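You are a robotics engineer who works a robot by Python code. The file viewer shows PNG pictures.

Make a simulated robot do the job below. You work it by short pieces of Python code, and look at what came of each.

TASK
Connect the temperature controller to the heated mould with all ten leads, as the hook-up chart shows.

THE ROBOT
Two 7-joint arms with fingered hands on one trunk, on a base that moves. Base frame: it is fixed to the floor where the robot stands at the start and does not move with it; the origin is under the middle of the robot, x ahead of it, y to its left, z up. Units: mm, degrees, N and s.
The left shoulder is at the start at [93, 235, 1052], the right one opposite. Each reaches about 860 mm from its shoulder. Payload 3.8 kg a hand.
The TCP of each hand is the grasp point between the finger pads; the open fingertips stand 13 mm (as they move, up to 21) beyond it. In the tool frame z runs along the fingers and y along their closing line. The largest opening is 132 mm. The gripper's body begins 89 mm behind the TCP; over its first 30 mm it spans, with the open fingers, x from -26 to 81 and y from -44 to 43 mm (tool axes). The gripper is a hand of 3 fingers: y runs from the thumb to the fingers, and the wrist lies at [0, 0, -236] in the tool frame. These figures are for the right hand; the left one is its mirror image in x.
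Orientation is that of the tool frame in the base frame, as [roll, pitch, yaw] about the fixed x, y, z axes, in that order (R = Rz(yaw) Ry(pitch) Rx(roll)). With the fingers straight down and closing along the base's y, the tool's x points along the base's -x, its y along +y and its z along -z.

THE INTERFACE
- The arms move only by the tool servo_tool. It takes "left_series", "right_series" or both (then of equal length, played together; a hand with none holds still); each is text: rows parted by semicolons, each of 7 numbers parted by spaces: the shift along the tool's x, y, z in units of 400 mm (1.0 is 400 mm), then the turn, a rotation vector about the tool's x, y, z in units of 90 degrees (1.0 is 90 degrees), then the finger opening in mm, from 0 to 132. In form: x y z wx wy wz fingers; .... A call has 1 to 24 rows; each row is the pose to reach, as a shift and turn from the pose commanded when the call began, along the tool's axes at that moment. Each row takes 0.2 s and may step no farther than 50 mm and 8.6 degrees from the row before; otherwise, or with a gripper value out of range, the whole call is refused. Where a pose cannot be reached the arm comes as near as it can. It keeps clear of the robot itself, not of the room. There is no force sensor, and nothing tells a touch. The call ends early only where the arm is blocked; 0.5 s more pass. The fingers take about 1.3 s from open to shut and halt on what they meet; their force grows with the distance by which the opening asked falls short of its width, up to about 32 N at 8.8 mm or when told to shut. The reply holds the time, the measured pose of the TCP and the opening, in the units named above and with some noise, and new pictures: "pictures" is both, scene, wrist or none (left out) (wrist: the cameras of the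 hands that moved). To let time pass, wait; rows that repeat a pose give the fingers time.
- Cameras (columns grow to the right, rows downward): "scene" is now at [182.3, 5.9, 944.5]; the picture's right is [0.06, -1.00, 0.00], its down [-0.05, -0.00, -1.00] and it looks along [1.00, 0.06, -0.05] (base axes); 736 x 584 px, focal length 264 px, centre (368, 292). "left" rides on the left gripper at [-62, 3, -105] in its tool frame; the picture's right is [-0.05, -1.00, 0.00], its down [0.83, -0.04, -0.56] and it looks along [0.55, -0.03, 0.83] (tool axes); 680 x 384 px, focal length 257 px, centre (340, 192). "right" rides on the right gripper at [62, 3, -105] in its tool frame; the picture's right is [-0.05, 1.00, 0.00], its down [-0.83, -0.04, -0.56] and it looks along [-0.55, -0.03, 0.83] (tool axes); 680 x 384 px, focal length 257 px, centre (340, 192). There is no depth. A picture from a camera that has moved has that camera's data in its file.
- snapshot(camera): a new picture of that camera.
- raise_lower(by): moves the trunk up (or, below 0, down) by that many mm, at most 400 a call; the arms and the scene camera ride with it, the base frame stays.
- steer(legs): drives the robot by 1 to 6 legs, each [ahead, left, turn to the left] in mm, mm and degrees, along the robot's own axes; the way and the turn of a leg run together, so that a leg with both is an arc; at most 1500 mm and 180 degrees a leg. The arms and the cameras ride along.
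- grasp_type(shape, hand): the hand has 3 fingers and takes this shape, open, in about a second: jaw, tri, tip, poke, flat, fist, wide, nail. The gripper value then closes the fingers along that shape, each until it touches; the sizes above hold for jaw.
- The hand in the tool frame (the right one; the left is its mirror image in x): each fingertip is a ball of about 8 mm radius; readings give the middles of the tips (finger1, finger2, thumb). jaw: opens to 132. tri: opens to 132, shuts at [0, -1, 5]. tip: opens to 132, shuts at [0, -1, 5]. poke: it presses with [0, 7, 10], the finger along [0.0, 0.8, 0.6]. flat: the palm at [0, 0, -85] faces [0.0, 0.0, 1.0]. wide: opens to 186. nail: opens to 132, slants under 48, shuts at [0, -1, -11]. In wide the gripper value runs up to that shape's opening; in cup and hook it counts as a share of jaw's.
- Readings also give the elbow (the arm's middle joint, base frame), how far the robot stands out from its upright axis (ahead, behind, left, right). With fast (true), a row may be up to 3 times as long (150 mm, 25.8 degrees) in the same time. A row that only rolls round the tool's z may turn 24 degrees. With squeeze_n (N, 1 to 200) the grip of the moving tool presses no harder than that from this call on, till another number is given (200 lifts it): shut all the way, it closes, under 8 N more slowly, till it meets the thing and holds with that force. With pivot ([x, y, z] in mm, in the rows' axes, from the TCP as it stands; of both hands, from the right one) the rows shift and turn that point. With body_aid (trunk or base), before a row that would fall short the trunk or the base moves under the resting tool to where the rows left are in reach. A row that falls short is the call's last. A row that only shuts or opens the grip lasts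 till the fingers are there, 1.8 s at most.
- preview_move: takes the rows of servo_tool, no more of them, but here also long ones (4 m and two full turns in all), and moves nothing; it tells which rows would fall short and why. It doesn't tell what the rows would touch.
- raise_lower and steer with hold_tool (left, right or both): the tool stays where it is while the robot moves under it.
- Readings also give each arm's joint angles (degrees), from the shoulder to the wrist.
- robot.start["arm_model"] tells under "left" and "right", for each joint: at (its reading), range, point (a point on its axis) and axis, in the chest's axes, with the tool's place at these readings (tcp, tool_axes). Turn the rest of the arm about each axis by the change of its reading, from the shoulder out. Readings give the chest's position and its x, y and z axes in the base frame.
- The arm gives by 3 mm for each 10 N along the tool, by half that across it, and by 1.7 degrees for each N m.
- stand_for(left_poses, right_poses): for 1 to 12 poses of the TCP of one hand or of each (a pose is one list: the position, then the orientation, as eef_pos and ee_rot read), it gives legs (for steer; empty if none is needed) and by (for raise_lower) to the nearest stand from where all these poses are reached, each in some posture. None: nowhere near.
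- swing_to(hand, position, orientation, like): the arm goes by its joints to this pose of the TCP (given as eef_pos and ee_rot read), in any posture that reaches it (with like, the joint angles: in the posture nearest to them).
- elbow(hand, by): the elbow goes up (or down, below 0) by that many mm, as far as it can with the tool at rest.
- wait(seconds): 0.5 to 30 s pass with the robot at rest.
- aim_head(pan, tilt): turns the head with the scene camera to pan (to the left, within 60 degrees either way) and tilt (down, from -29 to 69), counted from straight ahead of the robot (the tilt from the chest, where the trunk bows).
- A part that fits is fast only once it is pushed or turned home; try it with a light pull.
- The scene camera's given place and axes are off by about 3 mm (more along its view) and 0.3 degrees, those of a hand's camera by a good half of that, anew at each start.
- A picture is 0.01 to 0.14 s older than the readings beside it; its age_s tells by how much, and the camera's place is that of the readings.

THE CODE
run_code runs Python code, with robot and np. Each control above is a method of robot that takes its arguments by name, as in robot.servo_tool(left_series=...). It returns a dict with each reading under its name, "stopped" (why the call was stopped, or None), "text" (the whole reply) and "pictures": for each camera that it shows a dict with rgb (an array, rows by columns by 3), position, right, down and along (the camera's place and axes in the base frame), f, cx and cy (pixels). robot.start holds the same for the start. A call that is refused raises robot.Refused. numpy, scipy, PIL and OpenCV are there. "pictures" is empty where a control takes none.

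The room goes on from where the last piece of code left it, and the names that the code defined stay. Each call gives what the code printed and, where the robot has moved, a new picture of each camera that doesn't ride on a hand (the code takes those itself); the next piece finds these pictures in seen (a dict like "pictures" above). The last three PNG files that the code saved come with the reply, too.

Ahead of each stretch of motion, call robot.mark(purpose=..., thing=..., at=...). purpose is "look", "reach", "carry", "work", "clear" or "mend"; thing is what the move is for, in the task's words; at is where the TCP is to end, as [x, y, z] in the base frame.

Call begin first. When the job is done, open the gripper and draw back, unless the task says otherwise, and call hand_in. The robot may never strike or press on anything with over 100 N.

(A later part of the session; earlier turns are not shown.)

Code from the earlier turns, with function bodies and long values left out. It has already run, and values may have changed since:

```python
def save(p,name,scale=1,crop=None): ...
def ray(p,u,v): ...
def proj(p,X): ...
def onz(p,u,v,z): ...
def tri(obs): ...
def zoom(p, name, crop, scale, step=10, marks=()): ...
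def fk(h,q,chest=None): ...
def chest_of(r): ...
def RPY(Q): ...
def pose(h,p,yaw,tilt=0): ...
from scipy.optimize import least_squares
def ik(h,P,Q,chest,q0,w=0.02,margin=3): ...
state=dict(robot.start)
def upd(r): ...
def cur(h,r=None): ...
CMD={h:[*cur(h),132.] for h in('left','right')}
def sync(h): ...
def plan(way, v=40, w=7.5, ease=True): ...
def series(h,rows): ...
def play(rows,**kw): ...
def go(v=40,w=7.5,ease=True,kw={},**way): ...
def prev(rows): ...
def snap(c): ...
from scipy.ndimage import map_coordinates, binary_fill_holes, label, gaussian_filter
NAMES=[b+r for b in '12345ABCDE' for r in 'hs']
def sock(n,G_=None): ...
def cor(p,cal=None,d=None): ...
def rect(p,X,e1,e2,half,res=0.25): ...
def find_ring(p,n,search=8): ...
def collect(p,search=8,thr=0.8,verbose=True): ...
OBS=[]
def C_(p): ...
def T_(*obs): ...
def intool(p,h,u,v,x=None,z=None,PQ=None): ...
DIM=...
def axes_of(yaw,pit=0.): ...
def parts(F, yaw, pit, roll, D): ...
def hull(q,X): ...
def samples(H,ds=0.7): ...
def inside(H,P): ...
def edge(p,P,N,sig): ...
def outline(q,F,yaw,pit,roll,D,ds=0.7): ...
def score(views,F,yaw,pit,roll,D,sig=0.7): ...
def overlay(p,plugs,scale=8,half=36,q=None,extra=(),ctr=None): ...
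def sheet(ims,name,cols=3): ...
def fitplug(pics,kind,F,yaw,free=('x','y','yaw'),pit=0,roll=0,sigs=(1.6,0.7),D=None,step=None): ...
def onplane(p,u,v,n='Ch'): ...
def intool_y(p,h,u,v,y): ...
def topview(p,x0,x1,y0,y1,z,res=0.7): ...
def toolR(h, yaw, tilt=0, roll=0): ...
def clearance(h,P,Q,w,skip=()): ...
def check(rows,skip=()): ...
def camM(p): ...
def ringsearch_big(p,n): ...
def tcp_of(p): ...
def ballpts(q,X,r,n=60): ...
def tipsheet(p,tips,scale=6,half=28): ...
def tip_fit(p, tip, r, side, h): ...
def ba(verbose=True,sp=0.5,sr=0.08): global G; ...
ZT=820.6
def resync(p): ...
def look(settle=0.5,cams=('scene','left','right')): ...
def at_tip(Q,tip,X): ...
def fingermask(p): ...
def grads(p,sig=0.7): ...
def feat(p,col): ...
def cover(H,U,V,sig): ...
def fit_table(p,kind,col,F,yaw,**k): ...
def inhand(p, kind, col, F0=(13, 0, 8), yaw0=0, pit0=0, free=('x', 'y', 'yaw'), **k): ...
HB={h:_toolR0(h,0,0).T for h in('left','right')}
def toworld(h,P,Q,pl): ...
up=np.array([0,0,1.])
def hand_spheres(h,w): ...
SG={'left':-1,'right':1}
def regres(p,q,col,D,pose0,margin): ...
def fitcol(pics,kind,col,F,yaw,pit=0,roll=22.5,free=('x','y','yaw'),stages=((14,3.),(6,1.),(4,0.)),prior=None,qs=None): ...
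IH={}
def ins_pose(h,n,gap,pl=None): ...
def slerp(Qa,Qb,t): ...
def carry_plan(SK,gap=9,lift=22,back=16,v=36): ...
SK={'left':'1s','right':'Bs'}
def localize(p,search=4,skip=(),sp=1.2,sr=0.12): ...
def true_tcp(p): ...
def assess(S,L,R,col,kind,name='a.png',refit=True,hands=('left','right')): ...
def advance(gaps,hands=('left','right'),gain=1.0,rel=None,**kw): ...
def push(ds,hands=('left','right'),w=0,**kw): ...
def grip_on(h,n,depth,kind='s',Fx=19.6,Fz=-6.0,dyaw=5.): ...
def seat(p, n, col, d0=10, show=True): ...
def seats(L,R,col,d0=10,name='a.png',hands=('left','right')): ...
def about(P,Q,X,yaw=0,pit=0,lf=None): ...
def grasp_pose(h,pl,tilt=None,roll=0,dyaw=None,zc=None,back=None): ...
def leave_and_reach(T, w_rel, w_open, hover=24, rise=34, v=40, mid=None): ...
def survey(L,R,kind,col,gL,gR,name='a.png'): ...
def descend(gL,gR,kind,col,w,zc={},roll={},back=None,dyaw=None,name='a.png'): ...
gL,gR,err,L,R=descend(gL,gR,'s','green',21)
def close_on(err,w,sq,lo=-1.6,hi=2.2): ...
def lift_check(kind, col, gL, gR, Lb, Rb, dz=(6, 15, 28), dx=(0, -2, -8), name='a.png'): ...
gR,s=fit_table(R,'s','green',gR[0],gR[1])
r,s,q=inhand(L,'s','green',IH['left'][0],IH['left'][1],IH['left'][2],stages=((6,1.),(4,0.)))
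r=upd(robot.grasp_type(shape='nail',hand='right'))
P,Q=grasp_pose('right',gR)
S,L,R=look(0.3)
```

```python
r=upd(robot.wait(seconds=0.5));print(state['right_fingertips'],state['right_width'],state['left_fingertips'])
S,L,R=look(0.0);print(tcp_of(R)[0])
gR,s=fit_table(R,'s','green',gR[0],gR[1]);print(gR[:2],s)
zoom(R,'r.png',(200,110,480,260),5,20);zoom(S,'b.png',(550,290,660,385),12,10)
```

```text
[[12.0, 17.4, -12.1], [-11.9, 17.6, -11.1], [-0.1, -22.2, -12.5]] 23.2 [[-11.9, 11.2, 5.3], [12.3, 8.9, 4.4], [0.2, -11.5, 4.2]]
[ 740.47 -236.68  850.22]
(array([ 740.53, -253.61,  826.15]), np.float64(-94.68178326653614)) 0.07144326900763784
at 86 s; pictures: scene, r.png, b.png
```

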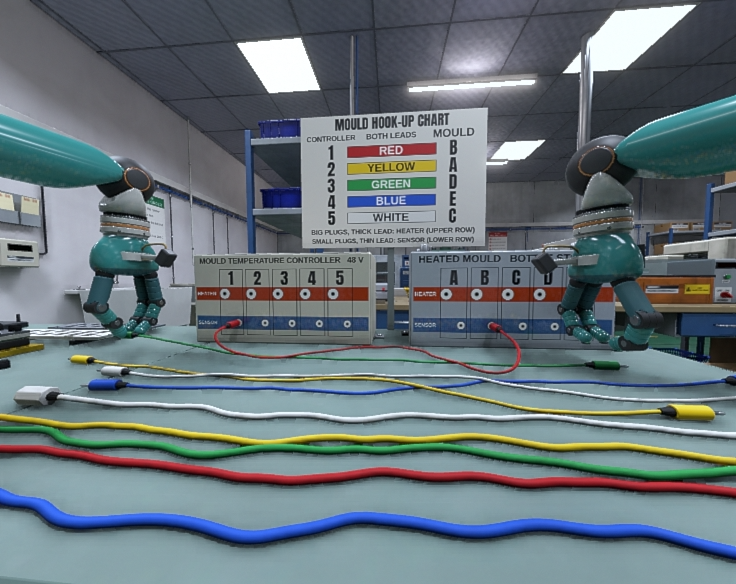

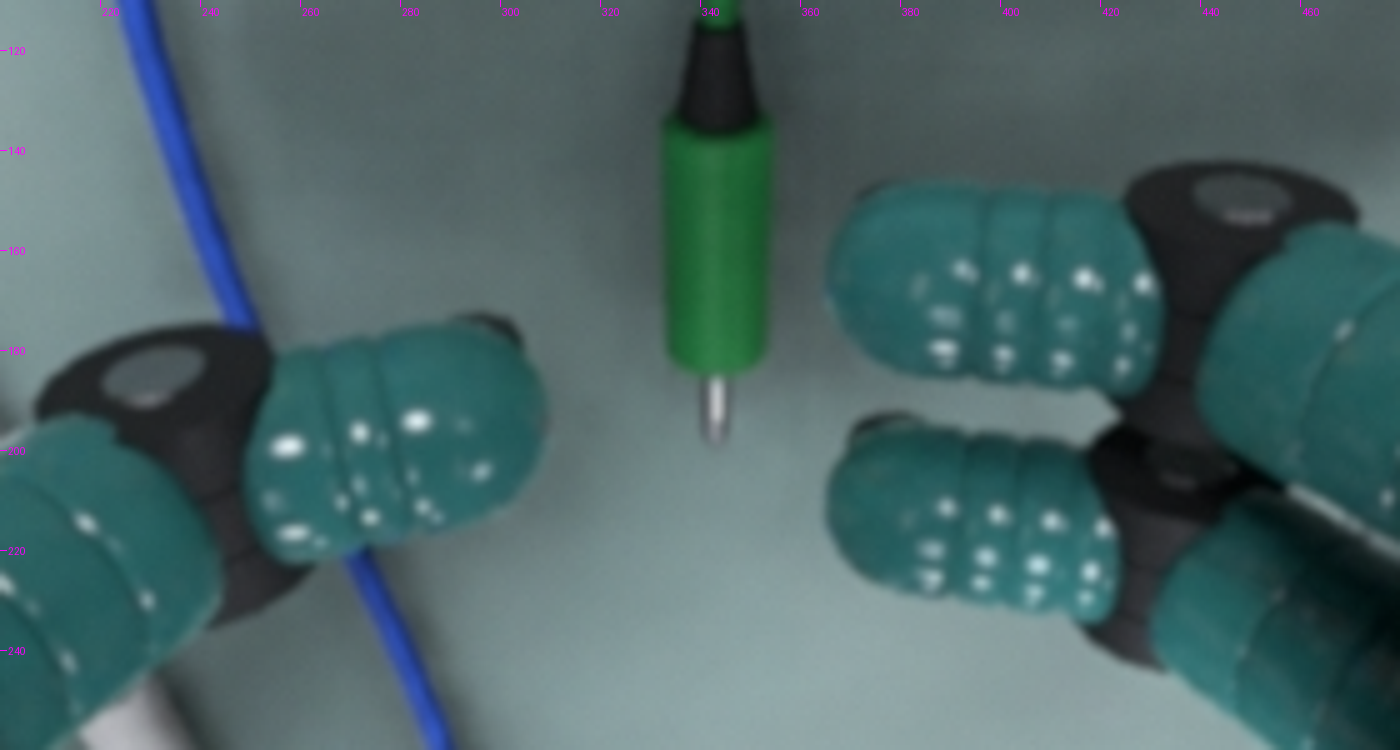

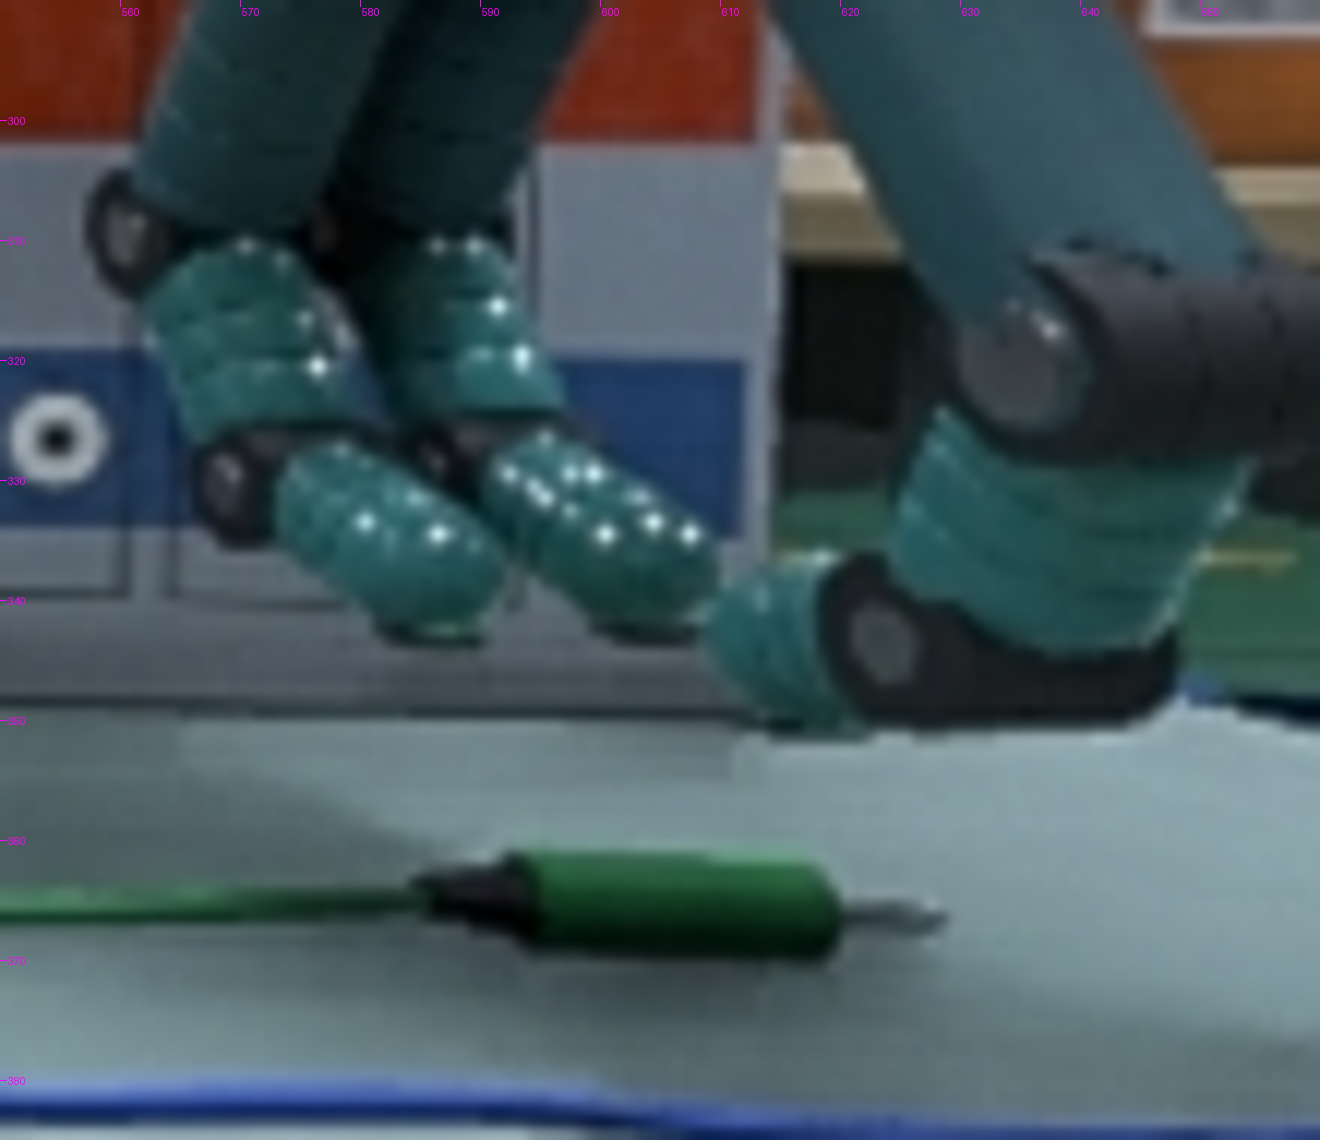

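```python
P,Q=grasp_pose('right',gR,tilt=4,zc=ZT-2.8,back=18.0);P=P+Q@np.array([0,1.5,0]);dz=CMD['right'][0][2]-P[2]
play({'right':[(P+up*dz*t,Q,21) for t in(.66,.35,.1,0)]});print(state['right_fingertips'])
S,L,R=look(0.2);gR,s=fit_table(R,'s','green',gR[0],gR[1]);Pt,Qt=tcp_of(R);W=Qt@HB['right'];f=W.T@axes_of(gR[1])[0]
IH['right']=(W.T@(gR[0]-Pt),np.degrees(np.arctan2(f[1],f[0])),np.degrees(np.arcsin(f[2])),22.5,DIM['s']);print(Pt,IH['right'][:3])
ims=[overlay(R,[gR],6,(55,58))]
play({'right':[tuple(CMD['right'][:2])+(0,)]},squeeze_n=8);print(state['right_fingertips'])
P,Q,_=CMD['right'];play({'right':[(P+[x,0,z],Q,0) for x,z in((0,8),(-2,16),(-6,28))]});print(state['right_fingertips'])
S,L,R=look(0.3);r,s,q=inhand(R,'s','green',*IH['right'][:3],stages=((9,2.),(6,1.),(4,0.)));print(r[:3],s);ims.append(overlay(R,[r],6,(55,58),q=q))
sheet(ims,'a.png',2);zoom(S,'b.png',(550,290,660,385),10,10)
```

```text
right rows 4 pos [ 743.7 -237.4  817.2] err [ 0.22 -1.68 -0.6 ] rot err [ 0.2   0.09 -0.13] w 20.6 q [104.  74. -72.  95.  91. -89.  47.]
[[11.3, 17.4, -11.4], [-11.9, 17.6, -11.1], [0.4, -20.0, -12.2]]
[ 745.22 -236.46  818.78] (array([18.22, -3.77,  6.2 ]), np.float64(-2.831894919438447), np.float64(-3.6965932593357467))
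right rows 1 pos [ 743.5 -237.3  817.2] err [-1.72 -0.84 -1.58] rot err [-0.11 -0.01  0.03] w 9.2 q [104.  74. -72.  96.  91. -89.  47.]
[[11.2, 11.5, -9.9], [-12.0, 11.9, -9.9], [0.1, -14.0, -10.7]]
right rows 3 pos [ 738.  -236.4  845.3] err [-1.22  0.06 -1.48] rot err [-0.11 -0.01  0.13] w 6.8 q [107.  76. -72.  97.  93. -91.  48.]
[[12.1, 11.3, -11.1], [-12.1, 9.7, -10.6], [-1.3, -13.0, -12.2]]
(array([17.88, -2.13,  6.2 ]), np.float64(-3.855264891307082), np.float64(-3.6965932593357467)) 0.06421013678273386
at 89 s; pictures: scene, a.png, b.png
```

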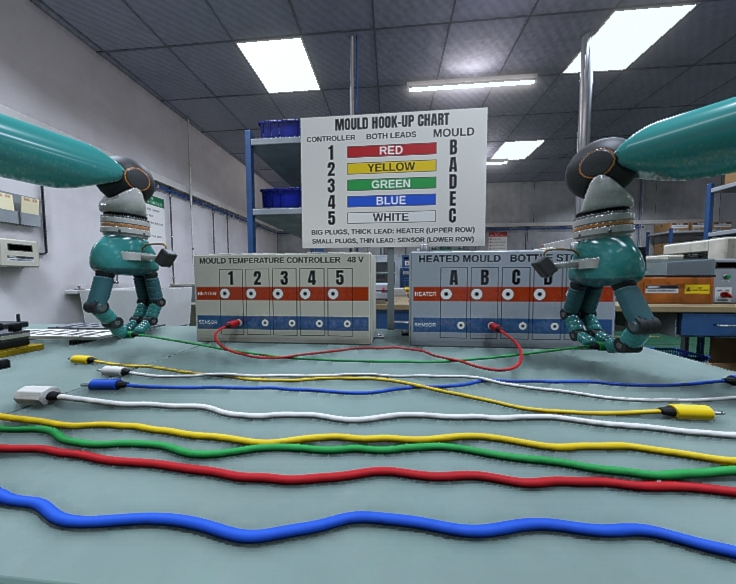

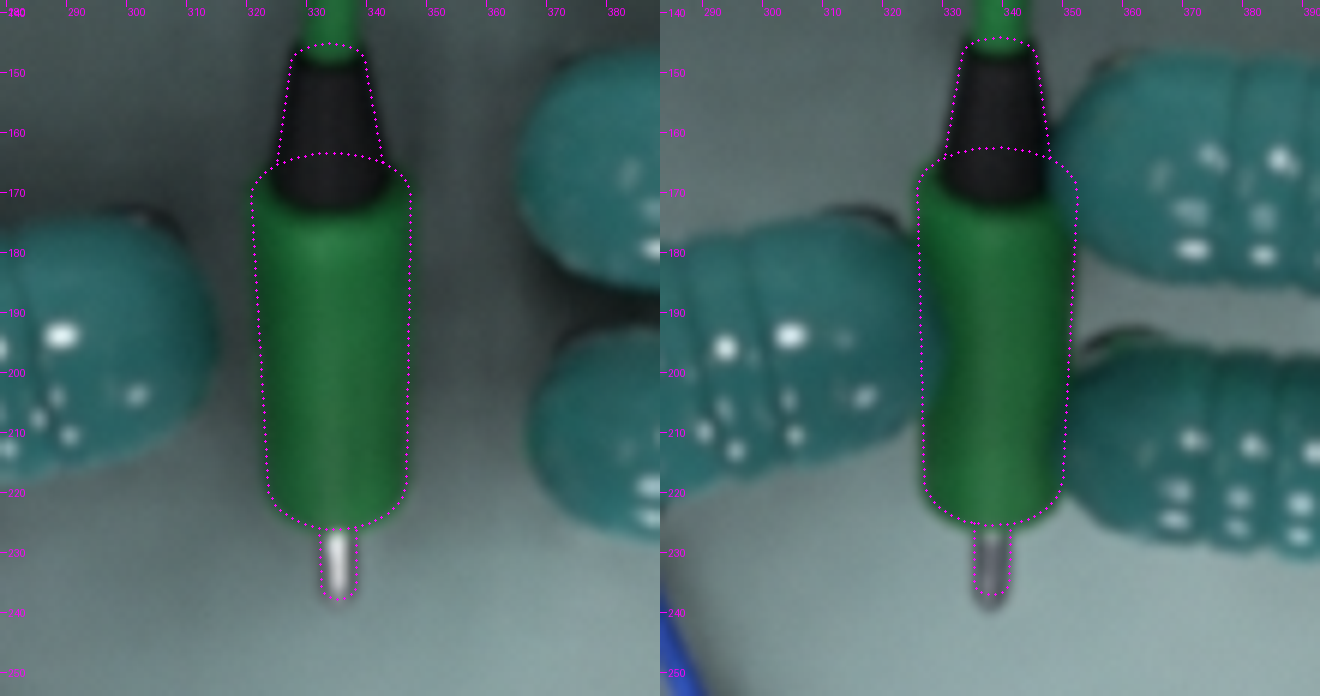

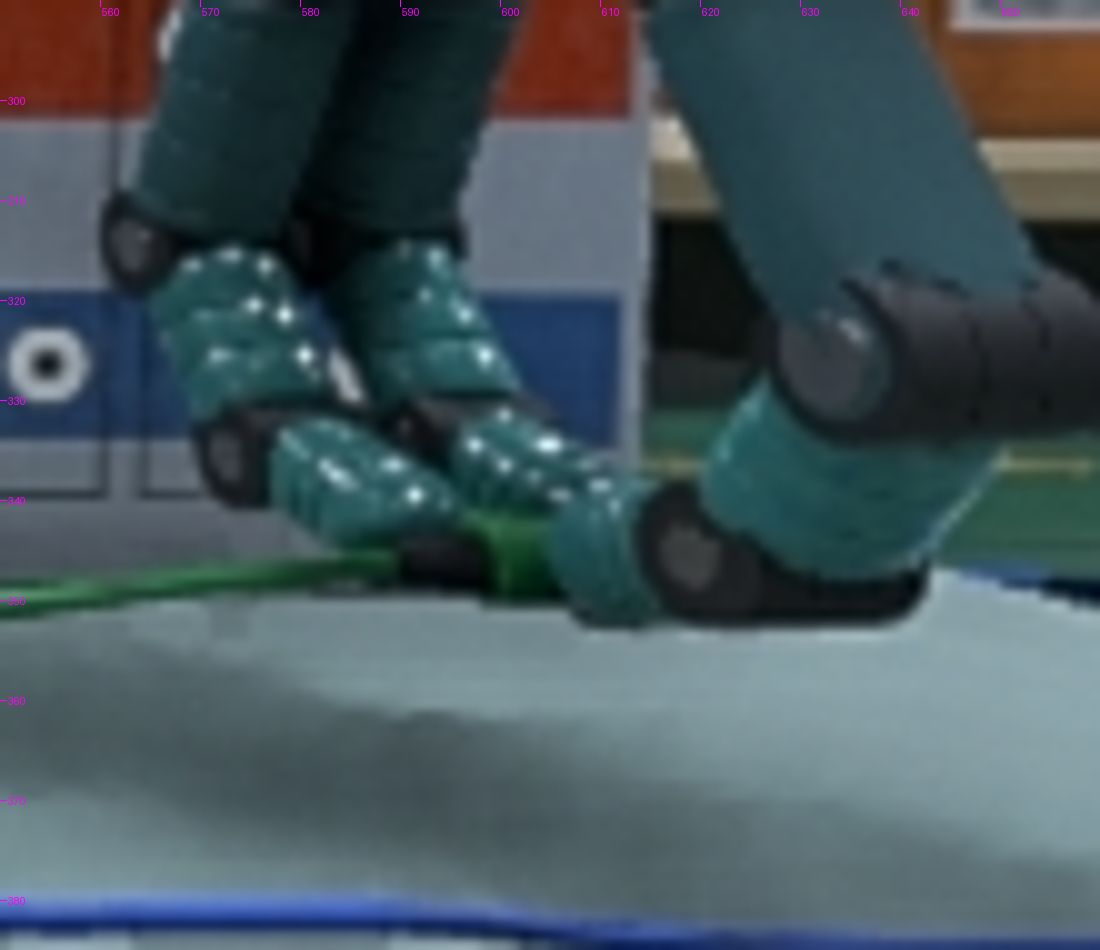

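```python
IH['right']=inhand(R,'s','green',(18,-2,6.9),-3.8,-3.7,stages=((6,1.),(4,0.)))[0]
IH['left']=inhand(L,'s','green',(16.7,2.3,-8.9),7.6,-2.6,stages=((6,1.),(4,0.)))[0];print(IH['left'][:3],IH['right'][:3])
_hs=hand_spheres
def hand_spheres(h,w):
    if state[h+'_shape']!='nail' or w>48: return _hs(h,w)
    S=[];a=w/2
    def chain(x,pts,rs):
        for (p,r),(q,s) in zip(list(zip(pts,rs))[:-1],list(zip(pts,rs))[1:]):
            for t in np.linspace(0,1,5): S.append((x,p[0]+(q[0]-p[0])*t,p[1]+(q[1]-p[1])*t,r+(s-r)*t))
    for x in(-12,12): chain(x,[(a+8,-11),(a+30,-20),(52+a*.4,-48),(27,-88)],[8.5,9,10.5,12])
    chain(0,[(-a-9,-12),(-a-32,-16),(-58-a*.4,-48),(-27,-88)],[9.5,10,11.5,13])
    B=_hs('right',w)[45:];S=np.r_[np.array(S,float),B]
    if h=='left': S[:,0]*=-1
    return S
def carry_plan(gap=6,xe=None,ze=895,top=925,back=18,v=40,wv=7.5,grip=8):
    way={}
    for h,n in SK.items():
        P0,Q0,_=CMD[h];P1,Q1=ins_pose(h,n,gap);nr=sock(n)[1];off=P1[2]-sock(n)[0][2];B=P1-nr*back;wp=[]
        if xe is not None:
            E=np.array([xe[h],P0[1],ze+off]);m=P0+(E-P0)*[.55,0,.75];wp+=[(m,Q0,0),(E,slerp(Q0,Q1,.06),0)];P0=E
        a=P0+(B-P0)*[.25,.3,0];a[2]=P0[2]+(top+off-P0[2])*0.85
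        b=P0+(B-P0)*[.78,.85,0];b[2]=top+off-(top+off-P1[2])*.25
        c=B.copy();c[2]=P1[2]+6
        way[h]=wp+[(a,slerp(Q0,Q1,.33),0),(b,slerp(Q0,Q1,.8),0),(c,Q1,0),(P1,Q1,0)]
    rows=plan(way,v=([v*.8,v*.8] if xe is not None else [])+[v,v,v*.7,9],w=wv)
    check({h:[(p,q,grip) for p,q,_ in r] for h,r in rows.items()});return rows
SK={'left':'3s','right':'Ds'}
rows=carry_plan(xe={'left':690,'right':655});print(len(rows['left']))
def prev_all(rows):
    N=len(rows['left']);idx=sorted(set(np.linspace(0,N-1,min(N,24)).round().astype(int)))
    t=robot.preview_move(**{h+'_series':series(h,[rw[i] for i in idx]) for h,rw in rows.items()})['text'];print(t.split('\nleft fingertips')[0]);return 'every row is in reach' in t
if prev_all(rows):
    robot.mark(purpose='carry',thing='green sensor lead to sockets 3 and D',at=[float(x) for x in rows['right'][-1][0]])
    play(rows)
    S,L,R=look();rel=assess(S,L,R,'green','s');print(state['left_fingertips'],state['right_fingertips'])
```

```text
(array([17.18,  1.72, -8.9 ]), np.float64(6.611751034125118), -2.6) (array([17.39, -2.08,  6.9 ]), np.float64(-3.815869742268261), -3.7)
left min clearance {'table': (np.float64(33.9), 20), 'ctl': (np.float64(12.2), 20), 'mould': (np.float64(169.1), 20), 'plugs': (np.float64(64.0), 20)}
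right min clearance {'table': (np.float64(33.1), 20), 'ctl': (np.float64(244.9), 0), 'mould': (np.float64(14.6), 20), 'plugs': (np.float64(47.3), 20)}
21
every row is in reach
left rows 21 pos [811.8 228.3 868.8] err [-2.27  0.51  0.68] rot err [ 0.06 -0.33 -0.09] w 4.9 q [115.  57. -73.  78.  93. -91. -51.]
right rows 21 pos [ 806.5 -232.4  851.7] err [ 1.08  1.09 -0.3 ] rot err [-0.16  0.09 -0.34] w 6.8 q [107.  69. -69.  82.  91. -89. -55.]
left ['4h'] d [ 1.83 -0.04  0.37  0.    0.03 -0.01] rms 0.02
   left in hand [17.3   2.39 -8.9 ] yaw 8.2 pit -2.6 moved [0.12 0.67 0.  ] rms 0.10 | tip (in,left,up) [-7.12  2.66  0.23] axis 1.5 0.3
right ['As'] d [-0.08 -0.23  0.14  0.01 -0.01 -0.01] rms 0.00
   right in hand [17.68 -2.04  6.9 ] yaw -2.4 pit -3.7 moved [0.29 0.04 0.  ] rms 0.07 | tip (in,left,up) [-5.02 -0.05 -0.23] axis 1.2 -0.0
[[-11.9, 11.2, 5.3], [11.3, 8.4, 5.0], [0.2, -11.5, 4.2]] [[11.8, 10.2, -11.2], [-12.1, 9.7, -10.6], [-0.3, -14.5, -11.7]]
at 93 s; pictures: scene, a.png
```

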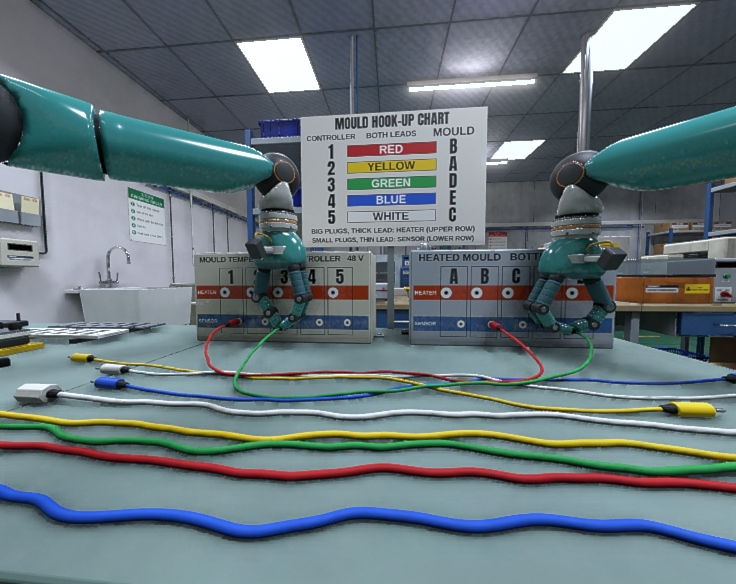

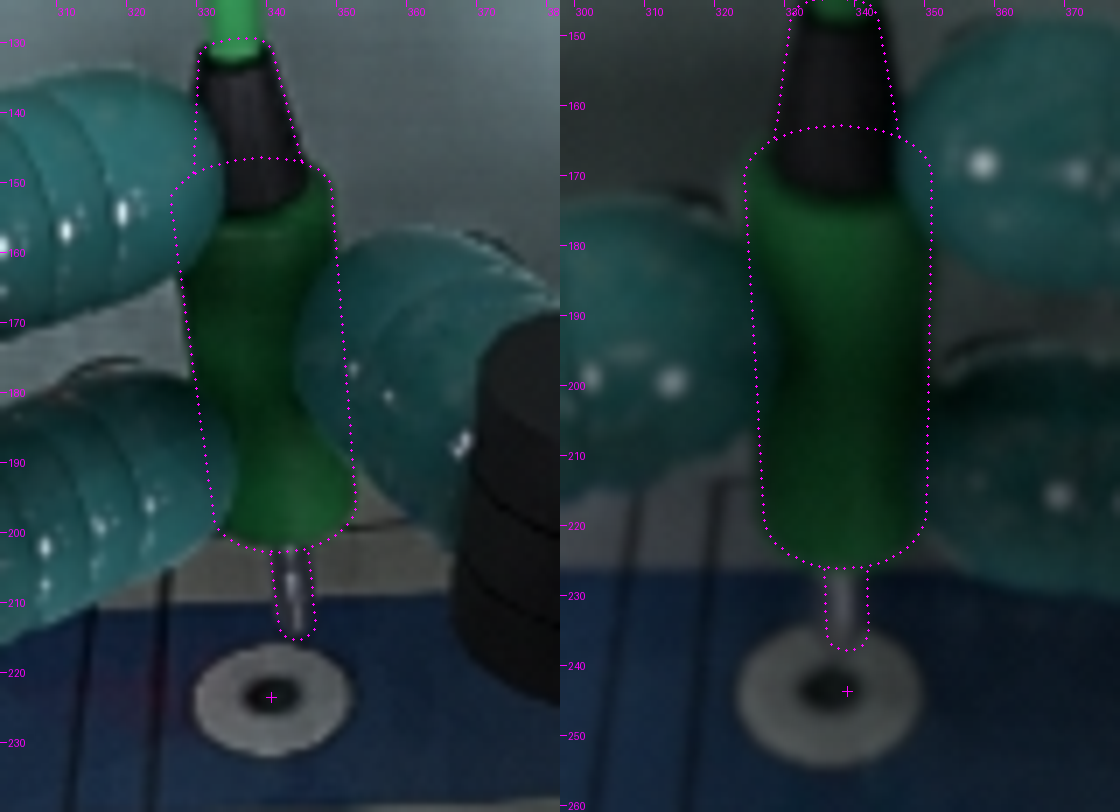

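```python
RING={'s':6.8,'h':10.0}
def rim(p,n,q,search=3.0,minfrac=0.4,fitr=False):
    X,nr,lf=sock(n);r0=RING[n[1]]
    if (X-q['position'])@q['along']<40: return None
    c=proj(q,X);hh,ww=p['rgb'].shape[:2]
    if not(-15<c[0]<ww+15 and -15<c[1]<hh+15): return None
    if 'mn' not in p: p['mn']=gaussian_filter(p['rgb'].astype(np.float32),(.5,.5,0))
    th=np.linspace(0,2*np.pi,72,endpoint=False);rs=np.arange(r0-search-2,r0+search+2,0.15)
    E=np.outer(np.cos(th),lf)+np.outer(np.sin(th),up);uv=proj(q,(X+E[:,None,:]*rs[None,:,None]).reshape(-1,3)).reshape(len(th),len(rs),2)
    I=np.stack([map_coordinates(p['mn'][...,k],[uv[...,1]-.5,uv[...,0]-.5],order=1,cval=np.nan) for k in range(3)],-1)
    w=I[...,0] if n[1]=='s' else I[...,1:].mean(-1);lw=w
    pts=[];ppm=np.linalg.norm(uv[:,-1]-uv[:,0],axis=1)/(rs[-1]-rs[0])
    for i in range(len(th)):
        if np.isnan(lw[i]).any(): continue
        g=-np.gradient(gaussian_filter(lw[i],1.0));k=int(np.clip(round(1.6/ppm[i]/0.15),3,12));j=13+int(np.argmax(g[13:-13]))
        a=I[i,j-k];b=I[i,j+k]
        if a.max()-a.min()>0.22*a.max() or w[i,j-k]<1.35*w[i,j+k] or w[i,j-k]<22: continue
        if n[1]=='s' and not(b[2]>b[0]*1.3 and b[2]>b[1]*1.1): continue
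        if n[1]=='h' and not(b[0]>b[1]*1.25): continue
        den=g[j-1]-2*g[j]+g[j+1];dj=(g[j-1]-g[j+1])/(2*den) if den<0 else 0
        pts.append((rs[j]+np.clip(dj,-1,1)*.15)*np.array([np.cos(th[i]),np.sin(th[i])]))
    if len(pts)<minfrac*len(th): return None
    pts=np.array(pts)
    f=(lambda x:np.linalg.norm(pts-x[:2],axis=1)-x[2]) if fitr else (lambda x:np.linalg.norm(pts-x[:2],axis=1)-r0)
    s=least_squares(f,[0,0,r0] if fitr else [0,0],loss='cauchy',f_scale=0.2);inl=np.abs(s.fun)<0.4
    if inl.sum()<minfrac*len(th): return None
    return proj(q,X+lf*s.x[0]+up*s.x[1]),inl.mean()*len(pts)/len(th),s.x
for p in(L,R,OBS[-1][0],OBS[-2][0]):
    q=C_(p);print(p['cam'],[(n,round(o[1],2),np.round(o[2],2).tolist()) for n in NAMES for o in[rim(p,n,q,fitr=True)] if o])
```

```text
left [('1h', np.float64(0.56), [0.16, 0.17, 9.53]), ('1s', np.float64(0.65), [0.09, 0.19, 6.59]), ('2h', np.float64(0.4), [0.21, 0.19, 9.54]), ('3h', np.float64(0.83), [0.09, 0.1, 9.61]), ('3s', np.float64(1.0), [0.02, 0.12, 6.56]), ('4h', np.float64(1.0), [0.02, 0.14, 9.61])]
right [('As', np.float64(0.99), [-0.1, 0.05, 6.77]), ('Dh', np.float64(0.43), [-1.17, 0.26, 9.7]), ('Ds', np.float64(0.94), [-1.36, -0.04, 6.79]), ('Eh', np.float64(0.51), [-1.61, 0.21, 9.73])]
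right [('Bh', np.float64(1.0), [0.03, 0.1, 9.7]), ('Bs', np.float64(0.86), [0.02, 0.1, 6.72]), ('Ch', np.float64(0.97), [0.07, 0.06, 9.7]), ('Ds', np.float64(0.79), [0.08, 0.04, 6.7]), ('Eh', np.float64(0.64), [0.04, 0.06, 9.77]), ('Es', np.float64(0.86), [0.25, -0.01, 6.68])]
left [('1h', np.float64(0.93), [0.07, 0.18, 9.62]), ('1s', np.float64(1.0), [0.06, 0.12, 6.56]), ('2h', np.float64(1.0), [0.08, 0.14, 9.6]), ('4h', np.float64(1.0), [0.09, 0.08, 9.56]), ('4s', np.float64(0.93), [0.22, 0.09, 6.58]), ('5s', np.float64(0.5), [0.26, 0.08, 6.55])]
at 93 s; pictures: none, as the robot has not moved
```

```python
def localize(p,search=3,skip=(),sp=1.0,sr=0.10,quiet=False):
    RING.update({'s':6.57,'h':9.58} if p['cam']=='left' else {'s':6.72,'h':9.72})
    lt={k:p[k] for k in('position','right','down','along','f','cx','cy','cam')};d=np.zeros(6);sc=p['cam']=='scene'
    if sc: p['d']=d;return
    for it in range(2):
        q=cor(lt,None,d);o={n:r for n in NAMES for r in[rim(p,n,q,search if it==0 else 1.5)] if r}
        if not o: print('no rings');break
        X=np.array([sock(n)[0] for n in o]);U=np.array([r[0] for r in o.values()]);wt=np.array([r[1] for r in o.values()])[:,None]
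        f=lambda d:np.r_[((proj(cor(lt,None,d),X)-U)*wt).ravel()/0.2,d/np.array([sp]*3+[sr]*3)]
        d=least_squares(f,d,loss='soft_l1',f_scale=2).x
    p['d']=d
    if o and not quiet: print(p['cam'],' '.join(o),'d',d,'rms %.2f'%np.sqrt(((proj(cor(lt,None,d),X)-U)**2).mean()))
def scene_zoom(S,L,R,name='b.png'):
    ims=[]
    for p in(L,R):
        h=p['cam'];w=toworld(h,*true_tcp(p),IH[h]);ims.append(overlay(S,[w],16,(22,18)))
    sheet(ims,name,2)
rel=assess(S,L,R,'green','s');scene_zoom(S,L,R)
```

```text
left 1h 1s 2h 3h 3s 4h d [ 1.81 -0.02  0.59  0.03  0.01 -0.02] rms 0.07
   left in hand [17.3   2.39 -8.9 ] yaw 8.2 pit -2.6 moved [-0. -0.  0.] rms 0.10 | tip (in,left,up) [-7.02  2.59  0.02] axis 1.5 0.3
right As Dh Ds Eh d [ 1.36  0.03  1.07  0.01 -0.06 -0.03] rms 0.07
   right in hand [17.68 -2.04  6.9 ] yaw -2.4 pit -3.7 moved [-0.  0.  0.] rms 0.07 | tip (in,left,up) [-4.27  1.28 -0.82] axis 1.2 -0.1
at 93 s; pictures: a.png, b.png
```

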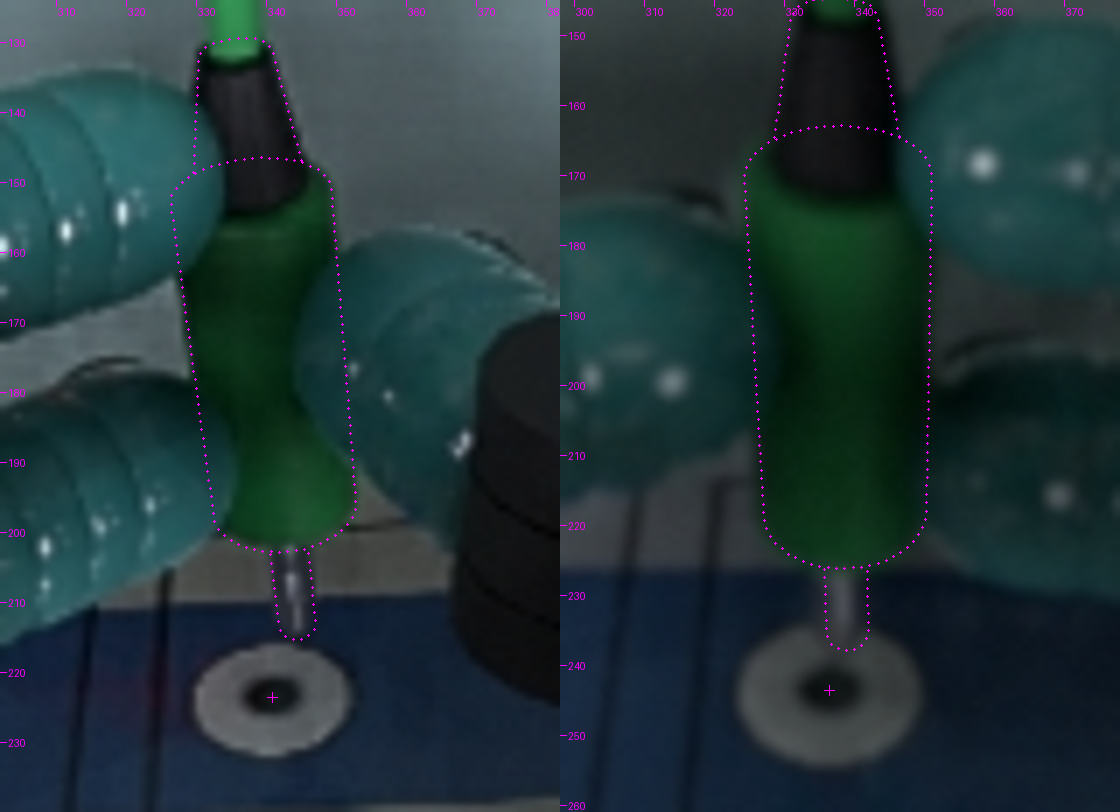

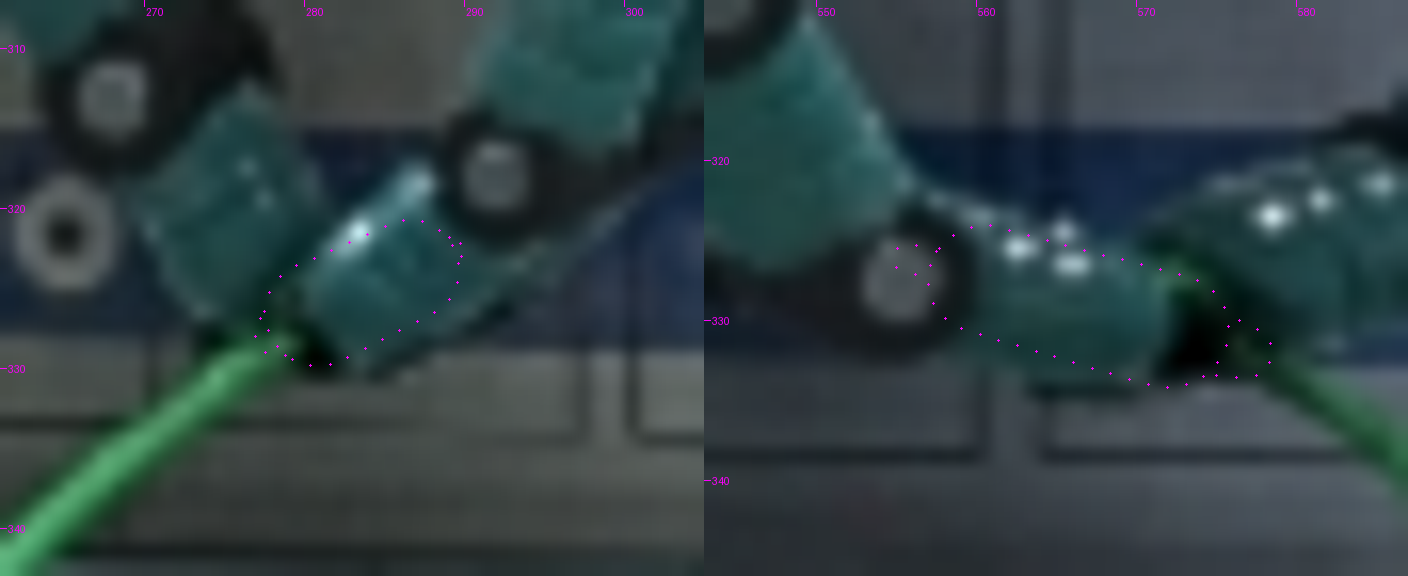

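```python
IH['left']=inhand(L,'s','green',(17.5,2.4,-9.4),8,-2.6,stages=((6,1.),(4,0.)))[0]
rel=assess(S,L,R,'green','s')
robot.mark(purpose='work',thing='green sensor lead: plug into sockets 3 and D',at=[float(x) for x in ins_pose('right',SK['right'],-9)[0]])
advance([3.5,1.5,-1,-4],gain=0.85,rel=rel)
S,L,R=look(0.1);rel=assess(S,L,R,'green','s');print(state['left_fingertips'],state['right_fingertips'])
```

```text
left 1h 1s 2h 3h 3s 4h d [ 1.81 -0.02  0.59  0.03  0.01 -0.02] rms 0.07
   left in hand [17.6   2.43 -9.4 ] yaw 8.3 pit -2.6 moved [-0. -0.  0.] rms 0.09 | tip (in,left,up) [-6.69  2.61 -0.46] axis 1.6 0.3
right As Dh Ds Eh d [ 1.36  0.03  1.07  0.01 -0.06 -0.03] rms 0.07
   right in hand [17.68 -2.04  6.9 ] yaw -2.4 pit -3.7 moved [ 0. -0.  0.] rms 0.07 | tip (in,left,up) [-4.27  1.28 -0.82] axis 1.2 -0.1
left rows 4 pos [822.9 226.1 869.6] err [-0.65 -1.75  1.07] rot err [-0.13  0.3   0.05] w 5.3 q [115.  55. -73.  73.  93. -92. -55.]
right rows 4 pos [ 813.1 -232.5  851.9] err [-2.07  0.6   0.04] rot err [-0.25  0.09  0.11] w 6.7 q [107.  68. -69.  79.  91. -90. -55.]
left 1s 2h 3h 3s 4h d [ 1.75 -0.61  0.39  0.04  0.03 -0.04] rms 0.05
   left in hand [16.96  2.78 -9.4 ] yaw 9.9 pit -2.6 moved [-0.64  0.36  0.  ] rms 0.08 | tip (in,left,up) [2.7  0.02 1.08] axis 1.7 -0.3
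right As Ds Eh d [ 0.21  0.27  0.35 -0.   -0.01  0.01] rms 0.03
   right in hand [17.34 -1.55  6.9 ] yaw -1.1 pit -3.7 moved [-0.33  0.49  0.  ] rms 0.07 | tip (in,left,up) [2.67 1.25 0.17] axis 1.3 -0.0
[[-12.0, 11.5, 4.7], [11.3, 8.4, 5.0], [0.2, -11.5, 4.2]] [[11.8, 10.2, -11.2], [-12.1, 9.7, -10.6], [-0.3, -14.5, -11.7]]
at 95 s; pictures: scene, a.png
```

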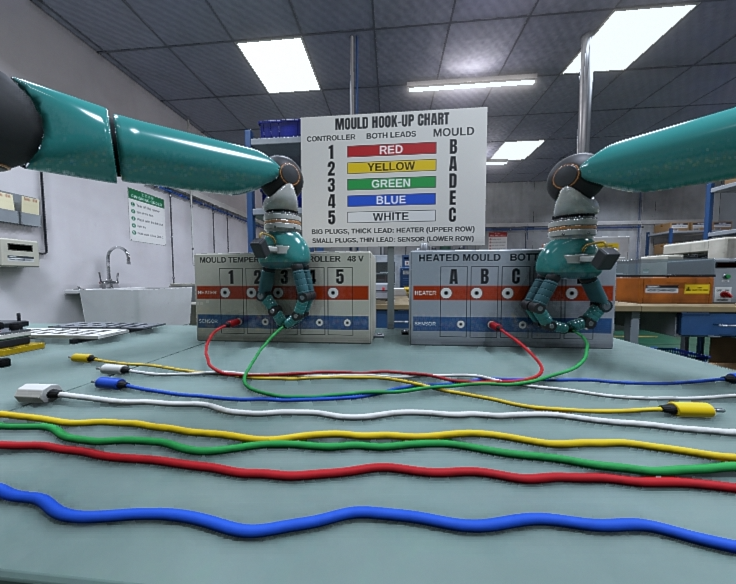

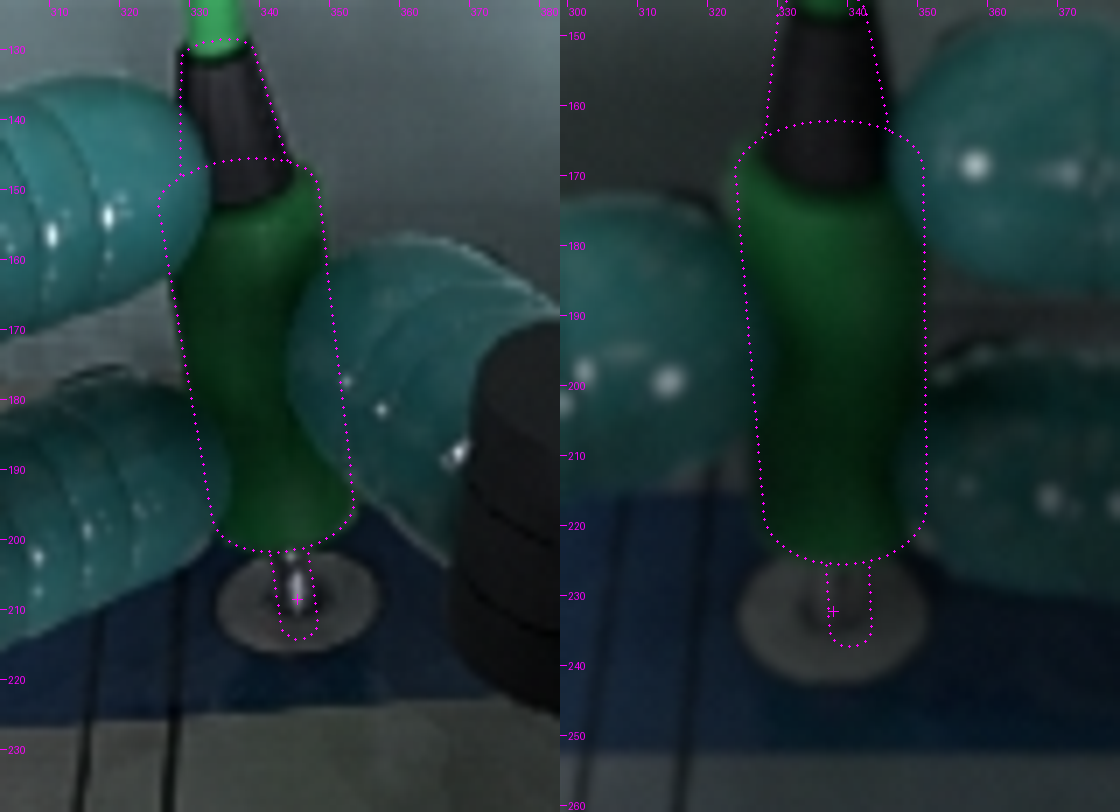

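```python
HOME={'s':9.2,'h':9.2}
def press(rel,kind,over=3.0,sq=12,hands=('left','right'),dz={}):
    rows={}
    for h in hands:
        X,nr,lf=sock(SK[h]);P,Q,_=CMD[h];T=HOME[kind]-rel[h][0]+over;c=-0.6*(rel[h][1]*lf+rel[h][2]*up)+up*dz.get(h,0)
        rows[h]=[(P+nr*T*t+c*min(1,t*2.5),Q,0) for t in(.28,.56,.82,1)]
    play(rows,squeeze_n=sq);return {h:r[-1][0] for h,r in rows.items()}
aim=press(rel,'s',dz={'left':-0.7})
S,L,R=look(0.1);dep=seats(L,R,'green',8);print(state['left_fingertips'],state['right_fingertips'],{h:(aim[h]-CMD[h][0]) for h in aim})
```

```text
left rows 4 pos [830.1 225.4 870.7] err [-2.25 -1.05  2.2 ] rot err [-0.08 -0.37  0.01] w 5.9 q [116.  54. -73.  71.  92. -92. -56.]
right rows 4 pos [ 819.4 -234.1  853.3] err [-4.31 -0.26  1.23] rot err [-0.08 -0.02  0.06] w 6.2 q [108.  67. -69.  77.  91. -90. -56.]
left 1s 2h 2s 4h 5s d [ 1.49 -0.72 -0.23  0.04 -0.03  0.04] rms 0.10
   left 3s depth 5.2 of 13, yaw 1.2, pitch 0.2 F in hand [ 11.61   2.75 -11.08]
right As d [-0.49  0.21  0.6  -0.   -0.03  0.01] rms 0.02
   right Ds depth 8.5 of 13, yaw 1.1, pitch -0.3 F in hand [16.79 -1.64  6.3 ]
[[-11.8, 10.4, 6.0], [11.6, 7.0, 5.3], [-0.1, -9.7, 3.4]] [[11.8, 10.3, -12.3], [-12.1, 9.7, -10.6], [0.1, -12.9, -12.0]] {'left': array([ 1.83,  0.47, -1.98]), 'right': array([ 3.23,  0.14, -0.6 ])}
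at 96 s; pictures: scene, a.png
```

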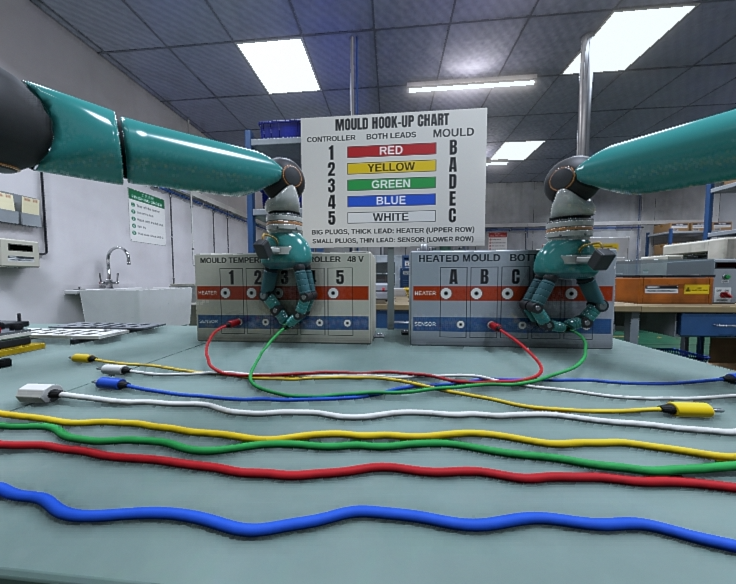

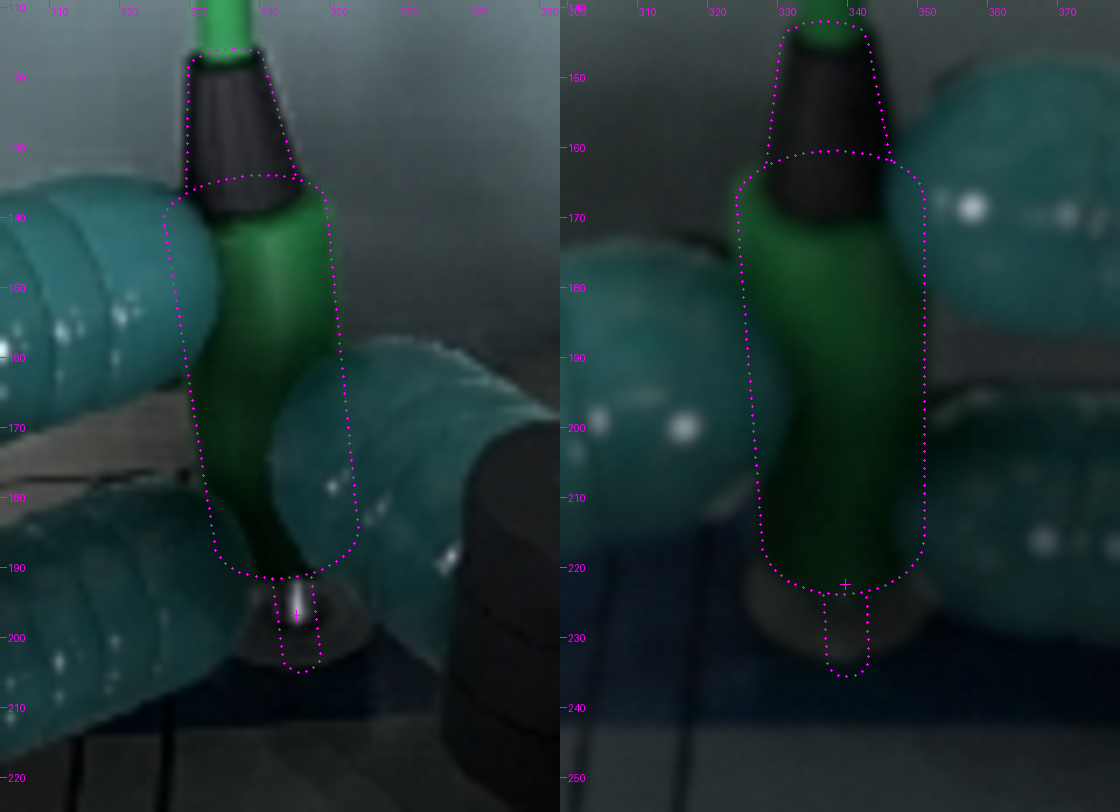

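```python
src=rim.__code__
def brighten(p):
    # lift the shadow under the hand so that the rims can be found there
    if 'mn' not in p: p['mn']=gaussian_filter(p['rgb'].astype(np.float32),(.6,.6,0))*2.0
_snap=snap
def snap(c):
    p=_snap(c)
    if c!='scene': brighten(p)
    return p
robot.mark(purpose='mend',thing='green sensor lead: grip the controller-end plug level to press it home',at=[826,227,864])
h='left';(P,Q),pl=grip_on(h,SK[h],dep[h],Fx=18.6,Fz=-5.2,dyaw=3.5);P0,Q0,_=CMD[h];nr=sock(SK[h])[1]
CMD[h][0]=P0+(aim[h]-P0)*[.5,0,.3]
play({h:[(P0-nr*1,Q0,18),((P0+P)/2+up*1,slerp(Q0,Q,.5),18),(P,Q,18),(P,Q,0)]},squeeze_n=20)
S,L,R=look(0.1);dep=seats(L,R,'green',7,'b.png')
robot.mark(purpose='work',thing='green sensor lead: press the plugs home',at=[831,227,864])
T=9.2-dep['left']+3.5
push([{'left':T*t,'right':1.5*t} for t in(.35,.7,1)],squeeze_n=18)
S,L,R=look(0.1);dep=seats(L,R,'green',9);print(state['left_fingertips'],state['right_fingertips'])
```

```text
left rows 4 pos [824.  226.8 860.2] err [ 0.11 -0.02 -3.37] rot err [0.32 0.27 0.03] w 7.9 q [114.  56. -73.  76.  91. -90. -49.]
left 1s 2h 3h 3s 4h 5s d [ 1.02 -0.65  0.25  0.05 -0.01  0.14] rms 0.08
   left 3s depth 6.0 of 13, yaw 1.4, pitch 0.7 F in hand [19.05  1.04 -3.12]
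right As Ds d [-0.2   0.15  0.86 -0.   -0.02  0.02] rms 0.04
   right Ds depth 9.0 of 13, yaw 1.4, pitch -0.1 F in hand [16.71 -1.57  6.33]
left rows 3 pos [827.6 227.8 860.5] err [-3.54  0.69 -0.99] rot err [ 0.05  0.21 -0.08] w 7.9 q [114.  55. -73.  74.  91. -90. -50.]
right rows 3 pos [ 819.9 -234.3  853.5] err [-2.71 -0.2   0.86] rot err [-0.02 -0.07 -0.16] w 5.1 q [108.  67. -69.  76.  90. -90. -57.]
left 1s 2h 3h 3s 4h 5s d [ 1.71 -0.44  0.18  0.04 -0.03  0.02] rms 0.11
   left 3s depth 8.7 of 13, yaw 1.4, pitch 0.9 F in hand [18.83  1.1  -2.98]
right As Ds d [-0.26  0.14  0.74 -0.   -0.02  0.02] rms 0.04
   right Ds depth 9.0 of 13, yaw 1.2, pitch -0.1 F in hand [16.66 -1.71  6.28]
[[-11.8, 10.4, 6.0], [11.6, 11.2, 5.4], [-0.5, -11.4, 3.1]] [[11.8, 10.3, -12.3], [-13.0, 8.6, -11.6], [0.1, -12.9, -12.0]]
at 100 s; pictures: scene, b.png, a.png
```

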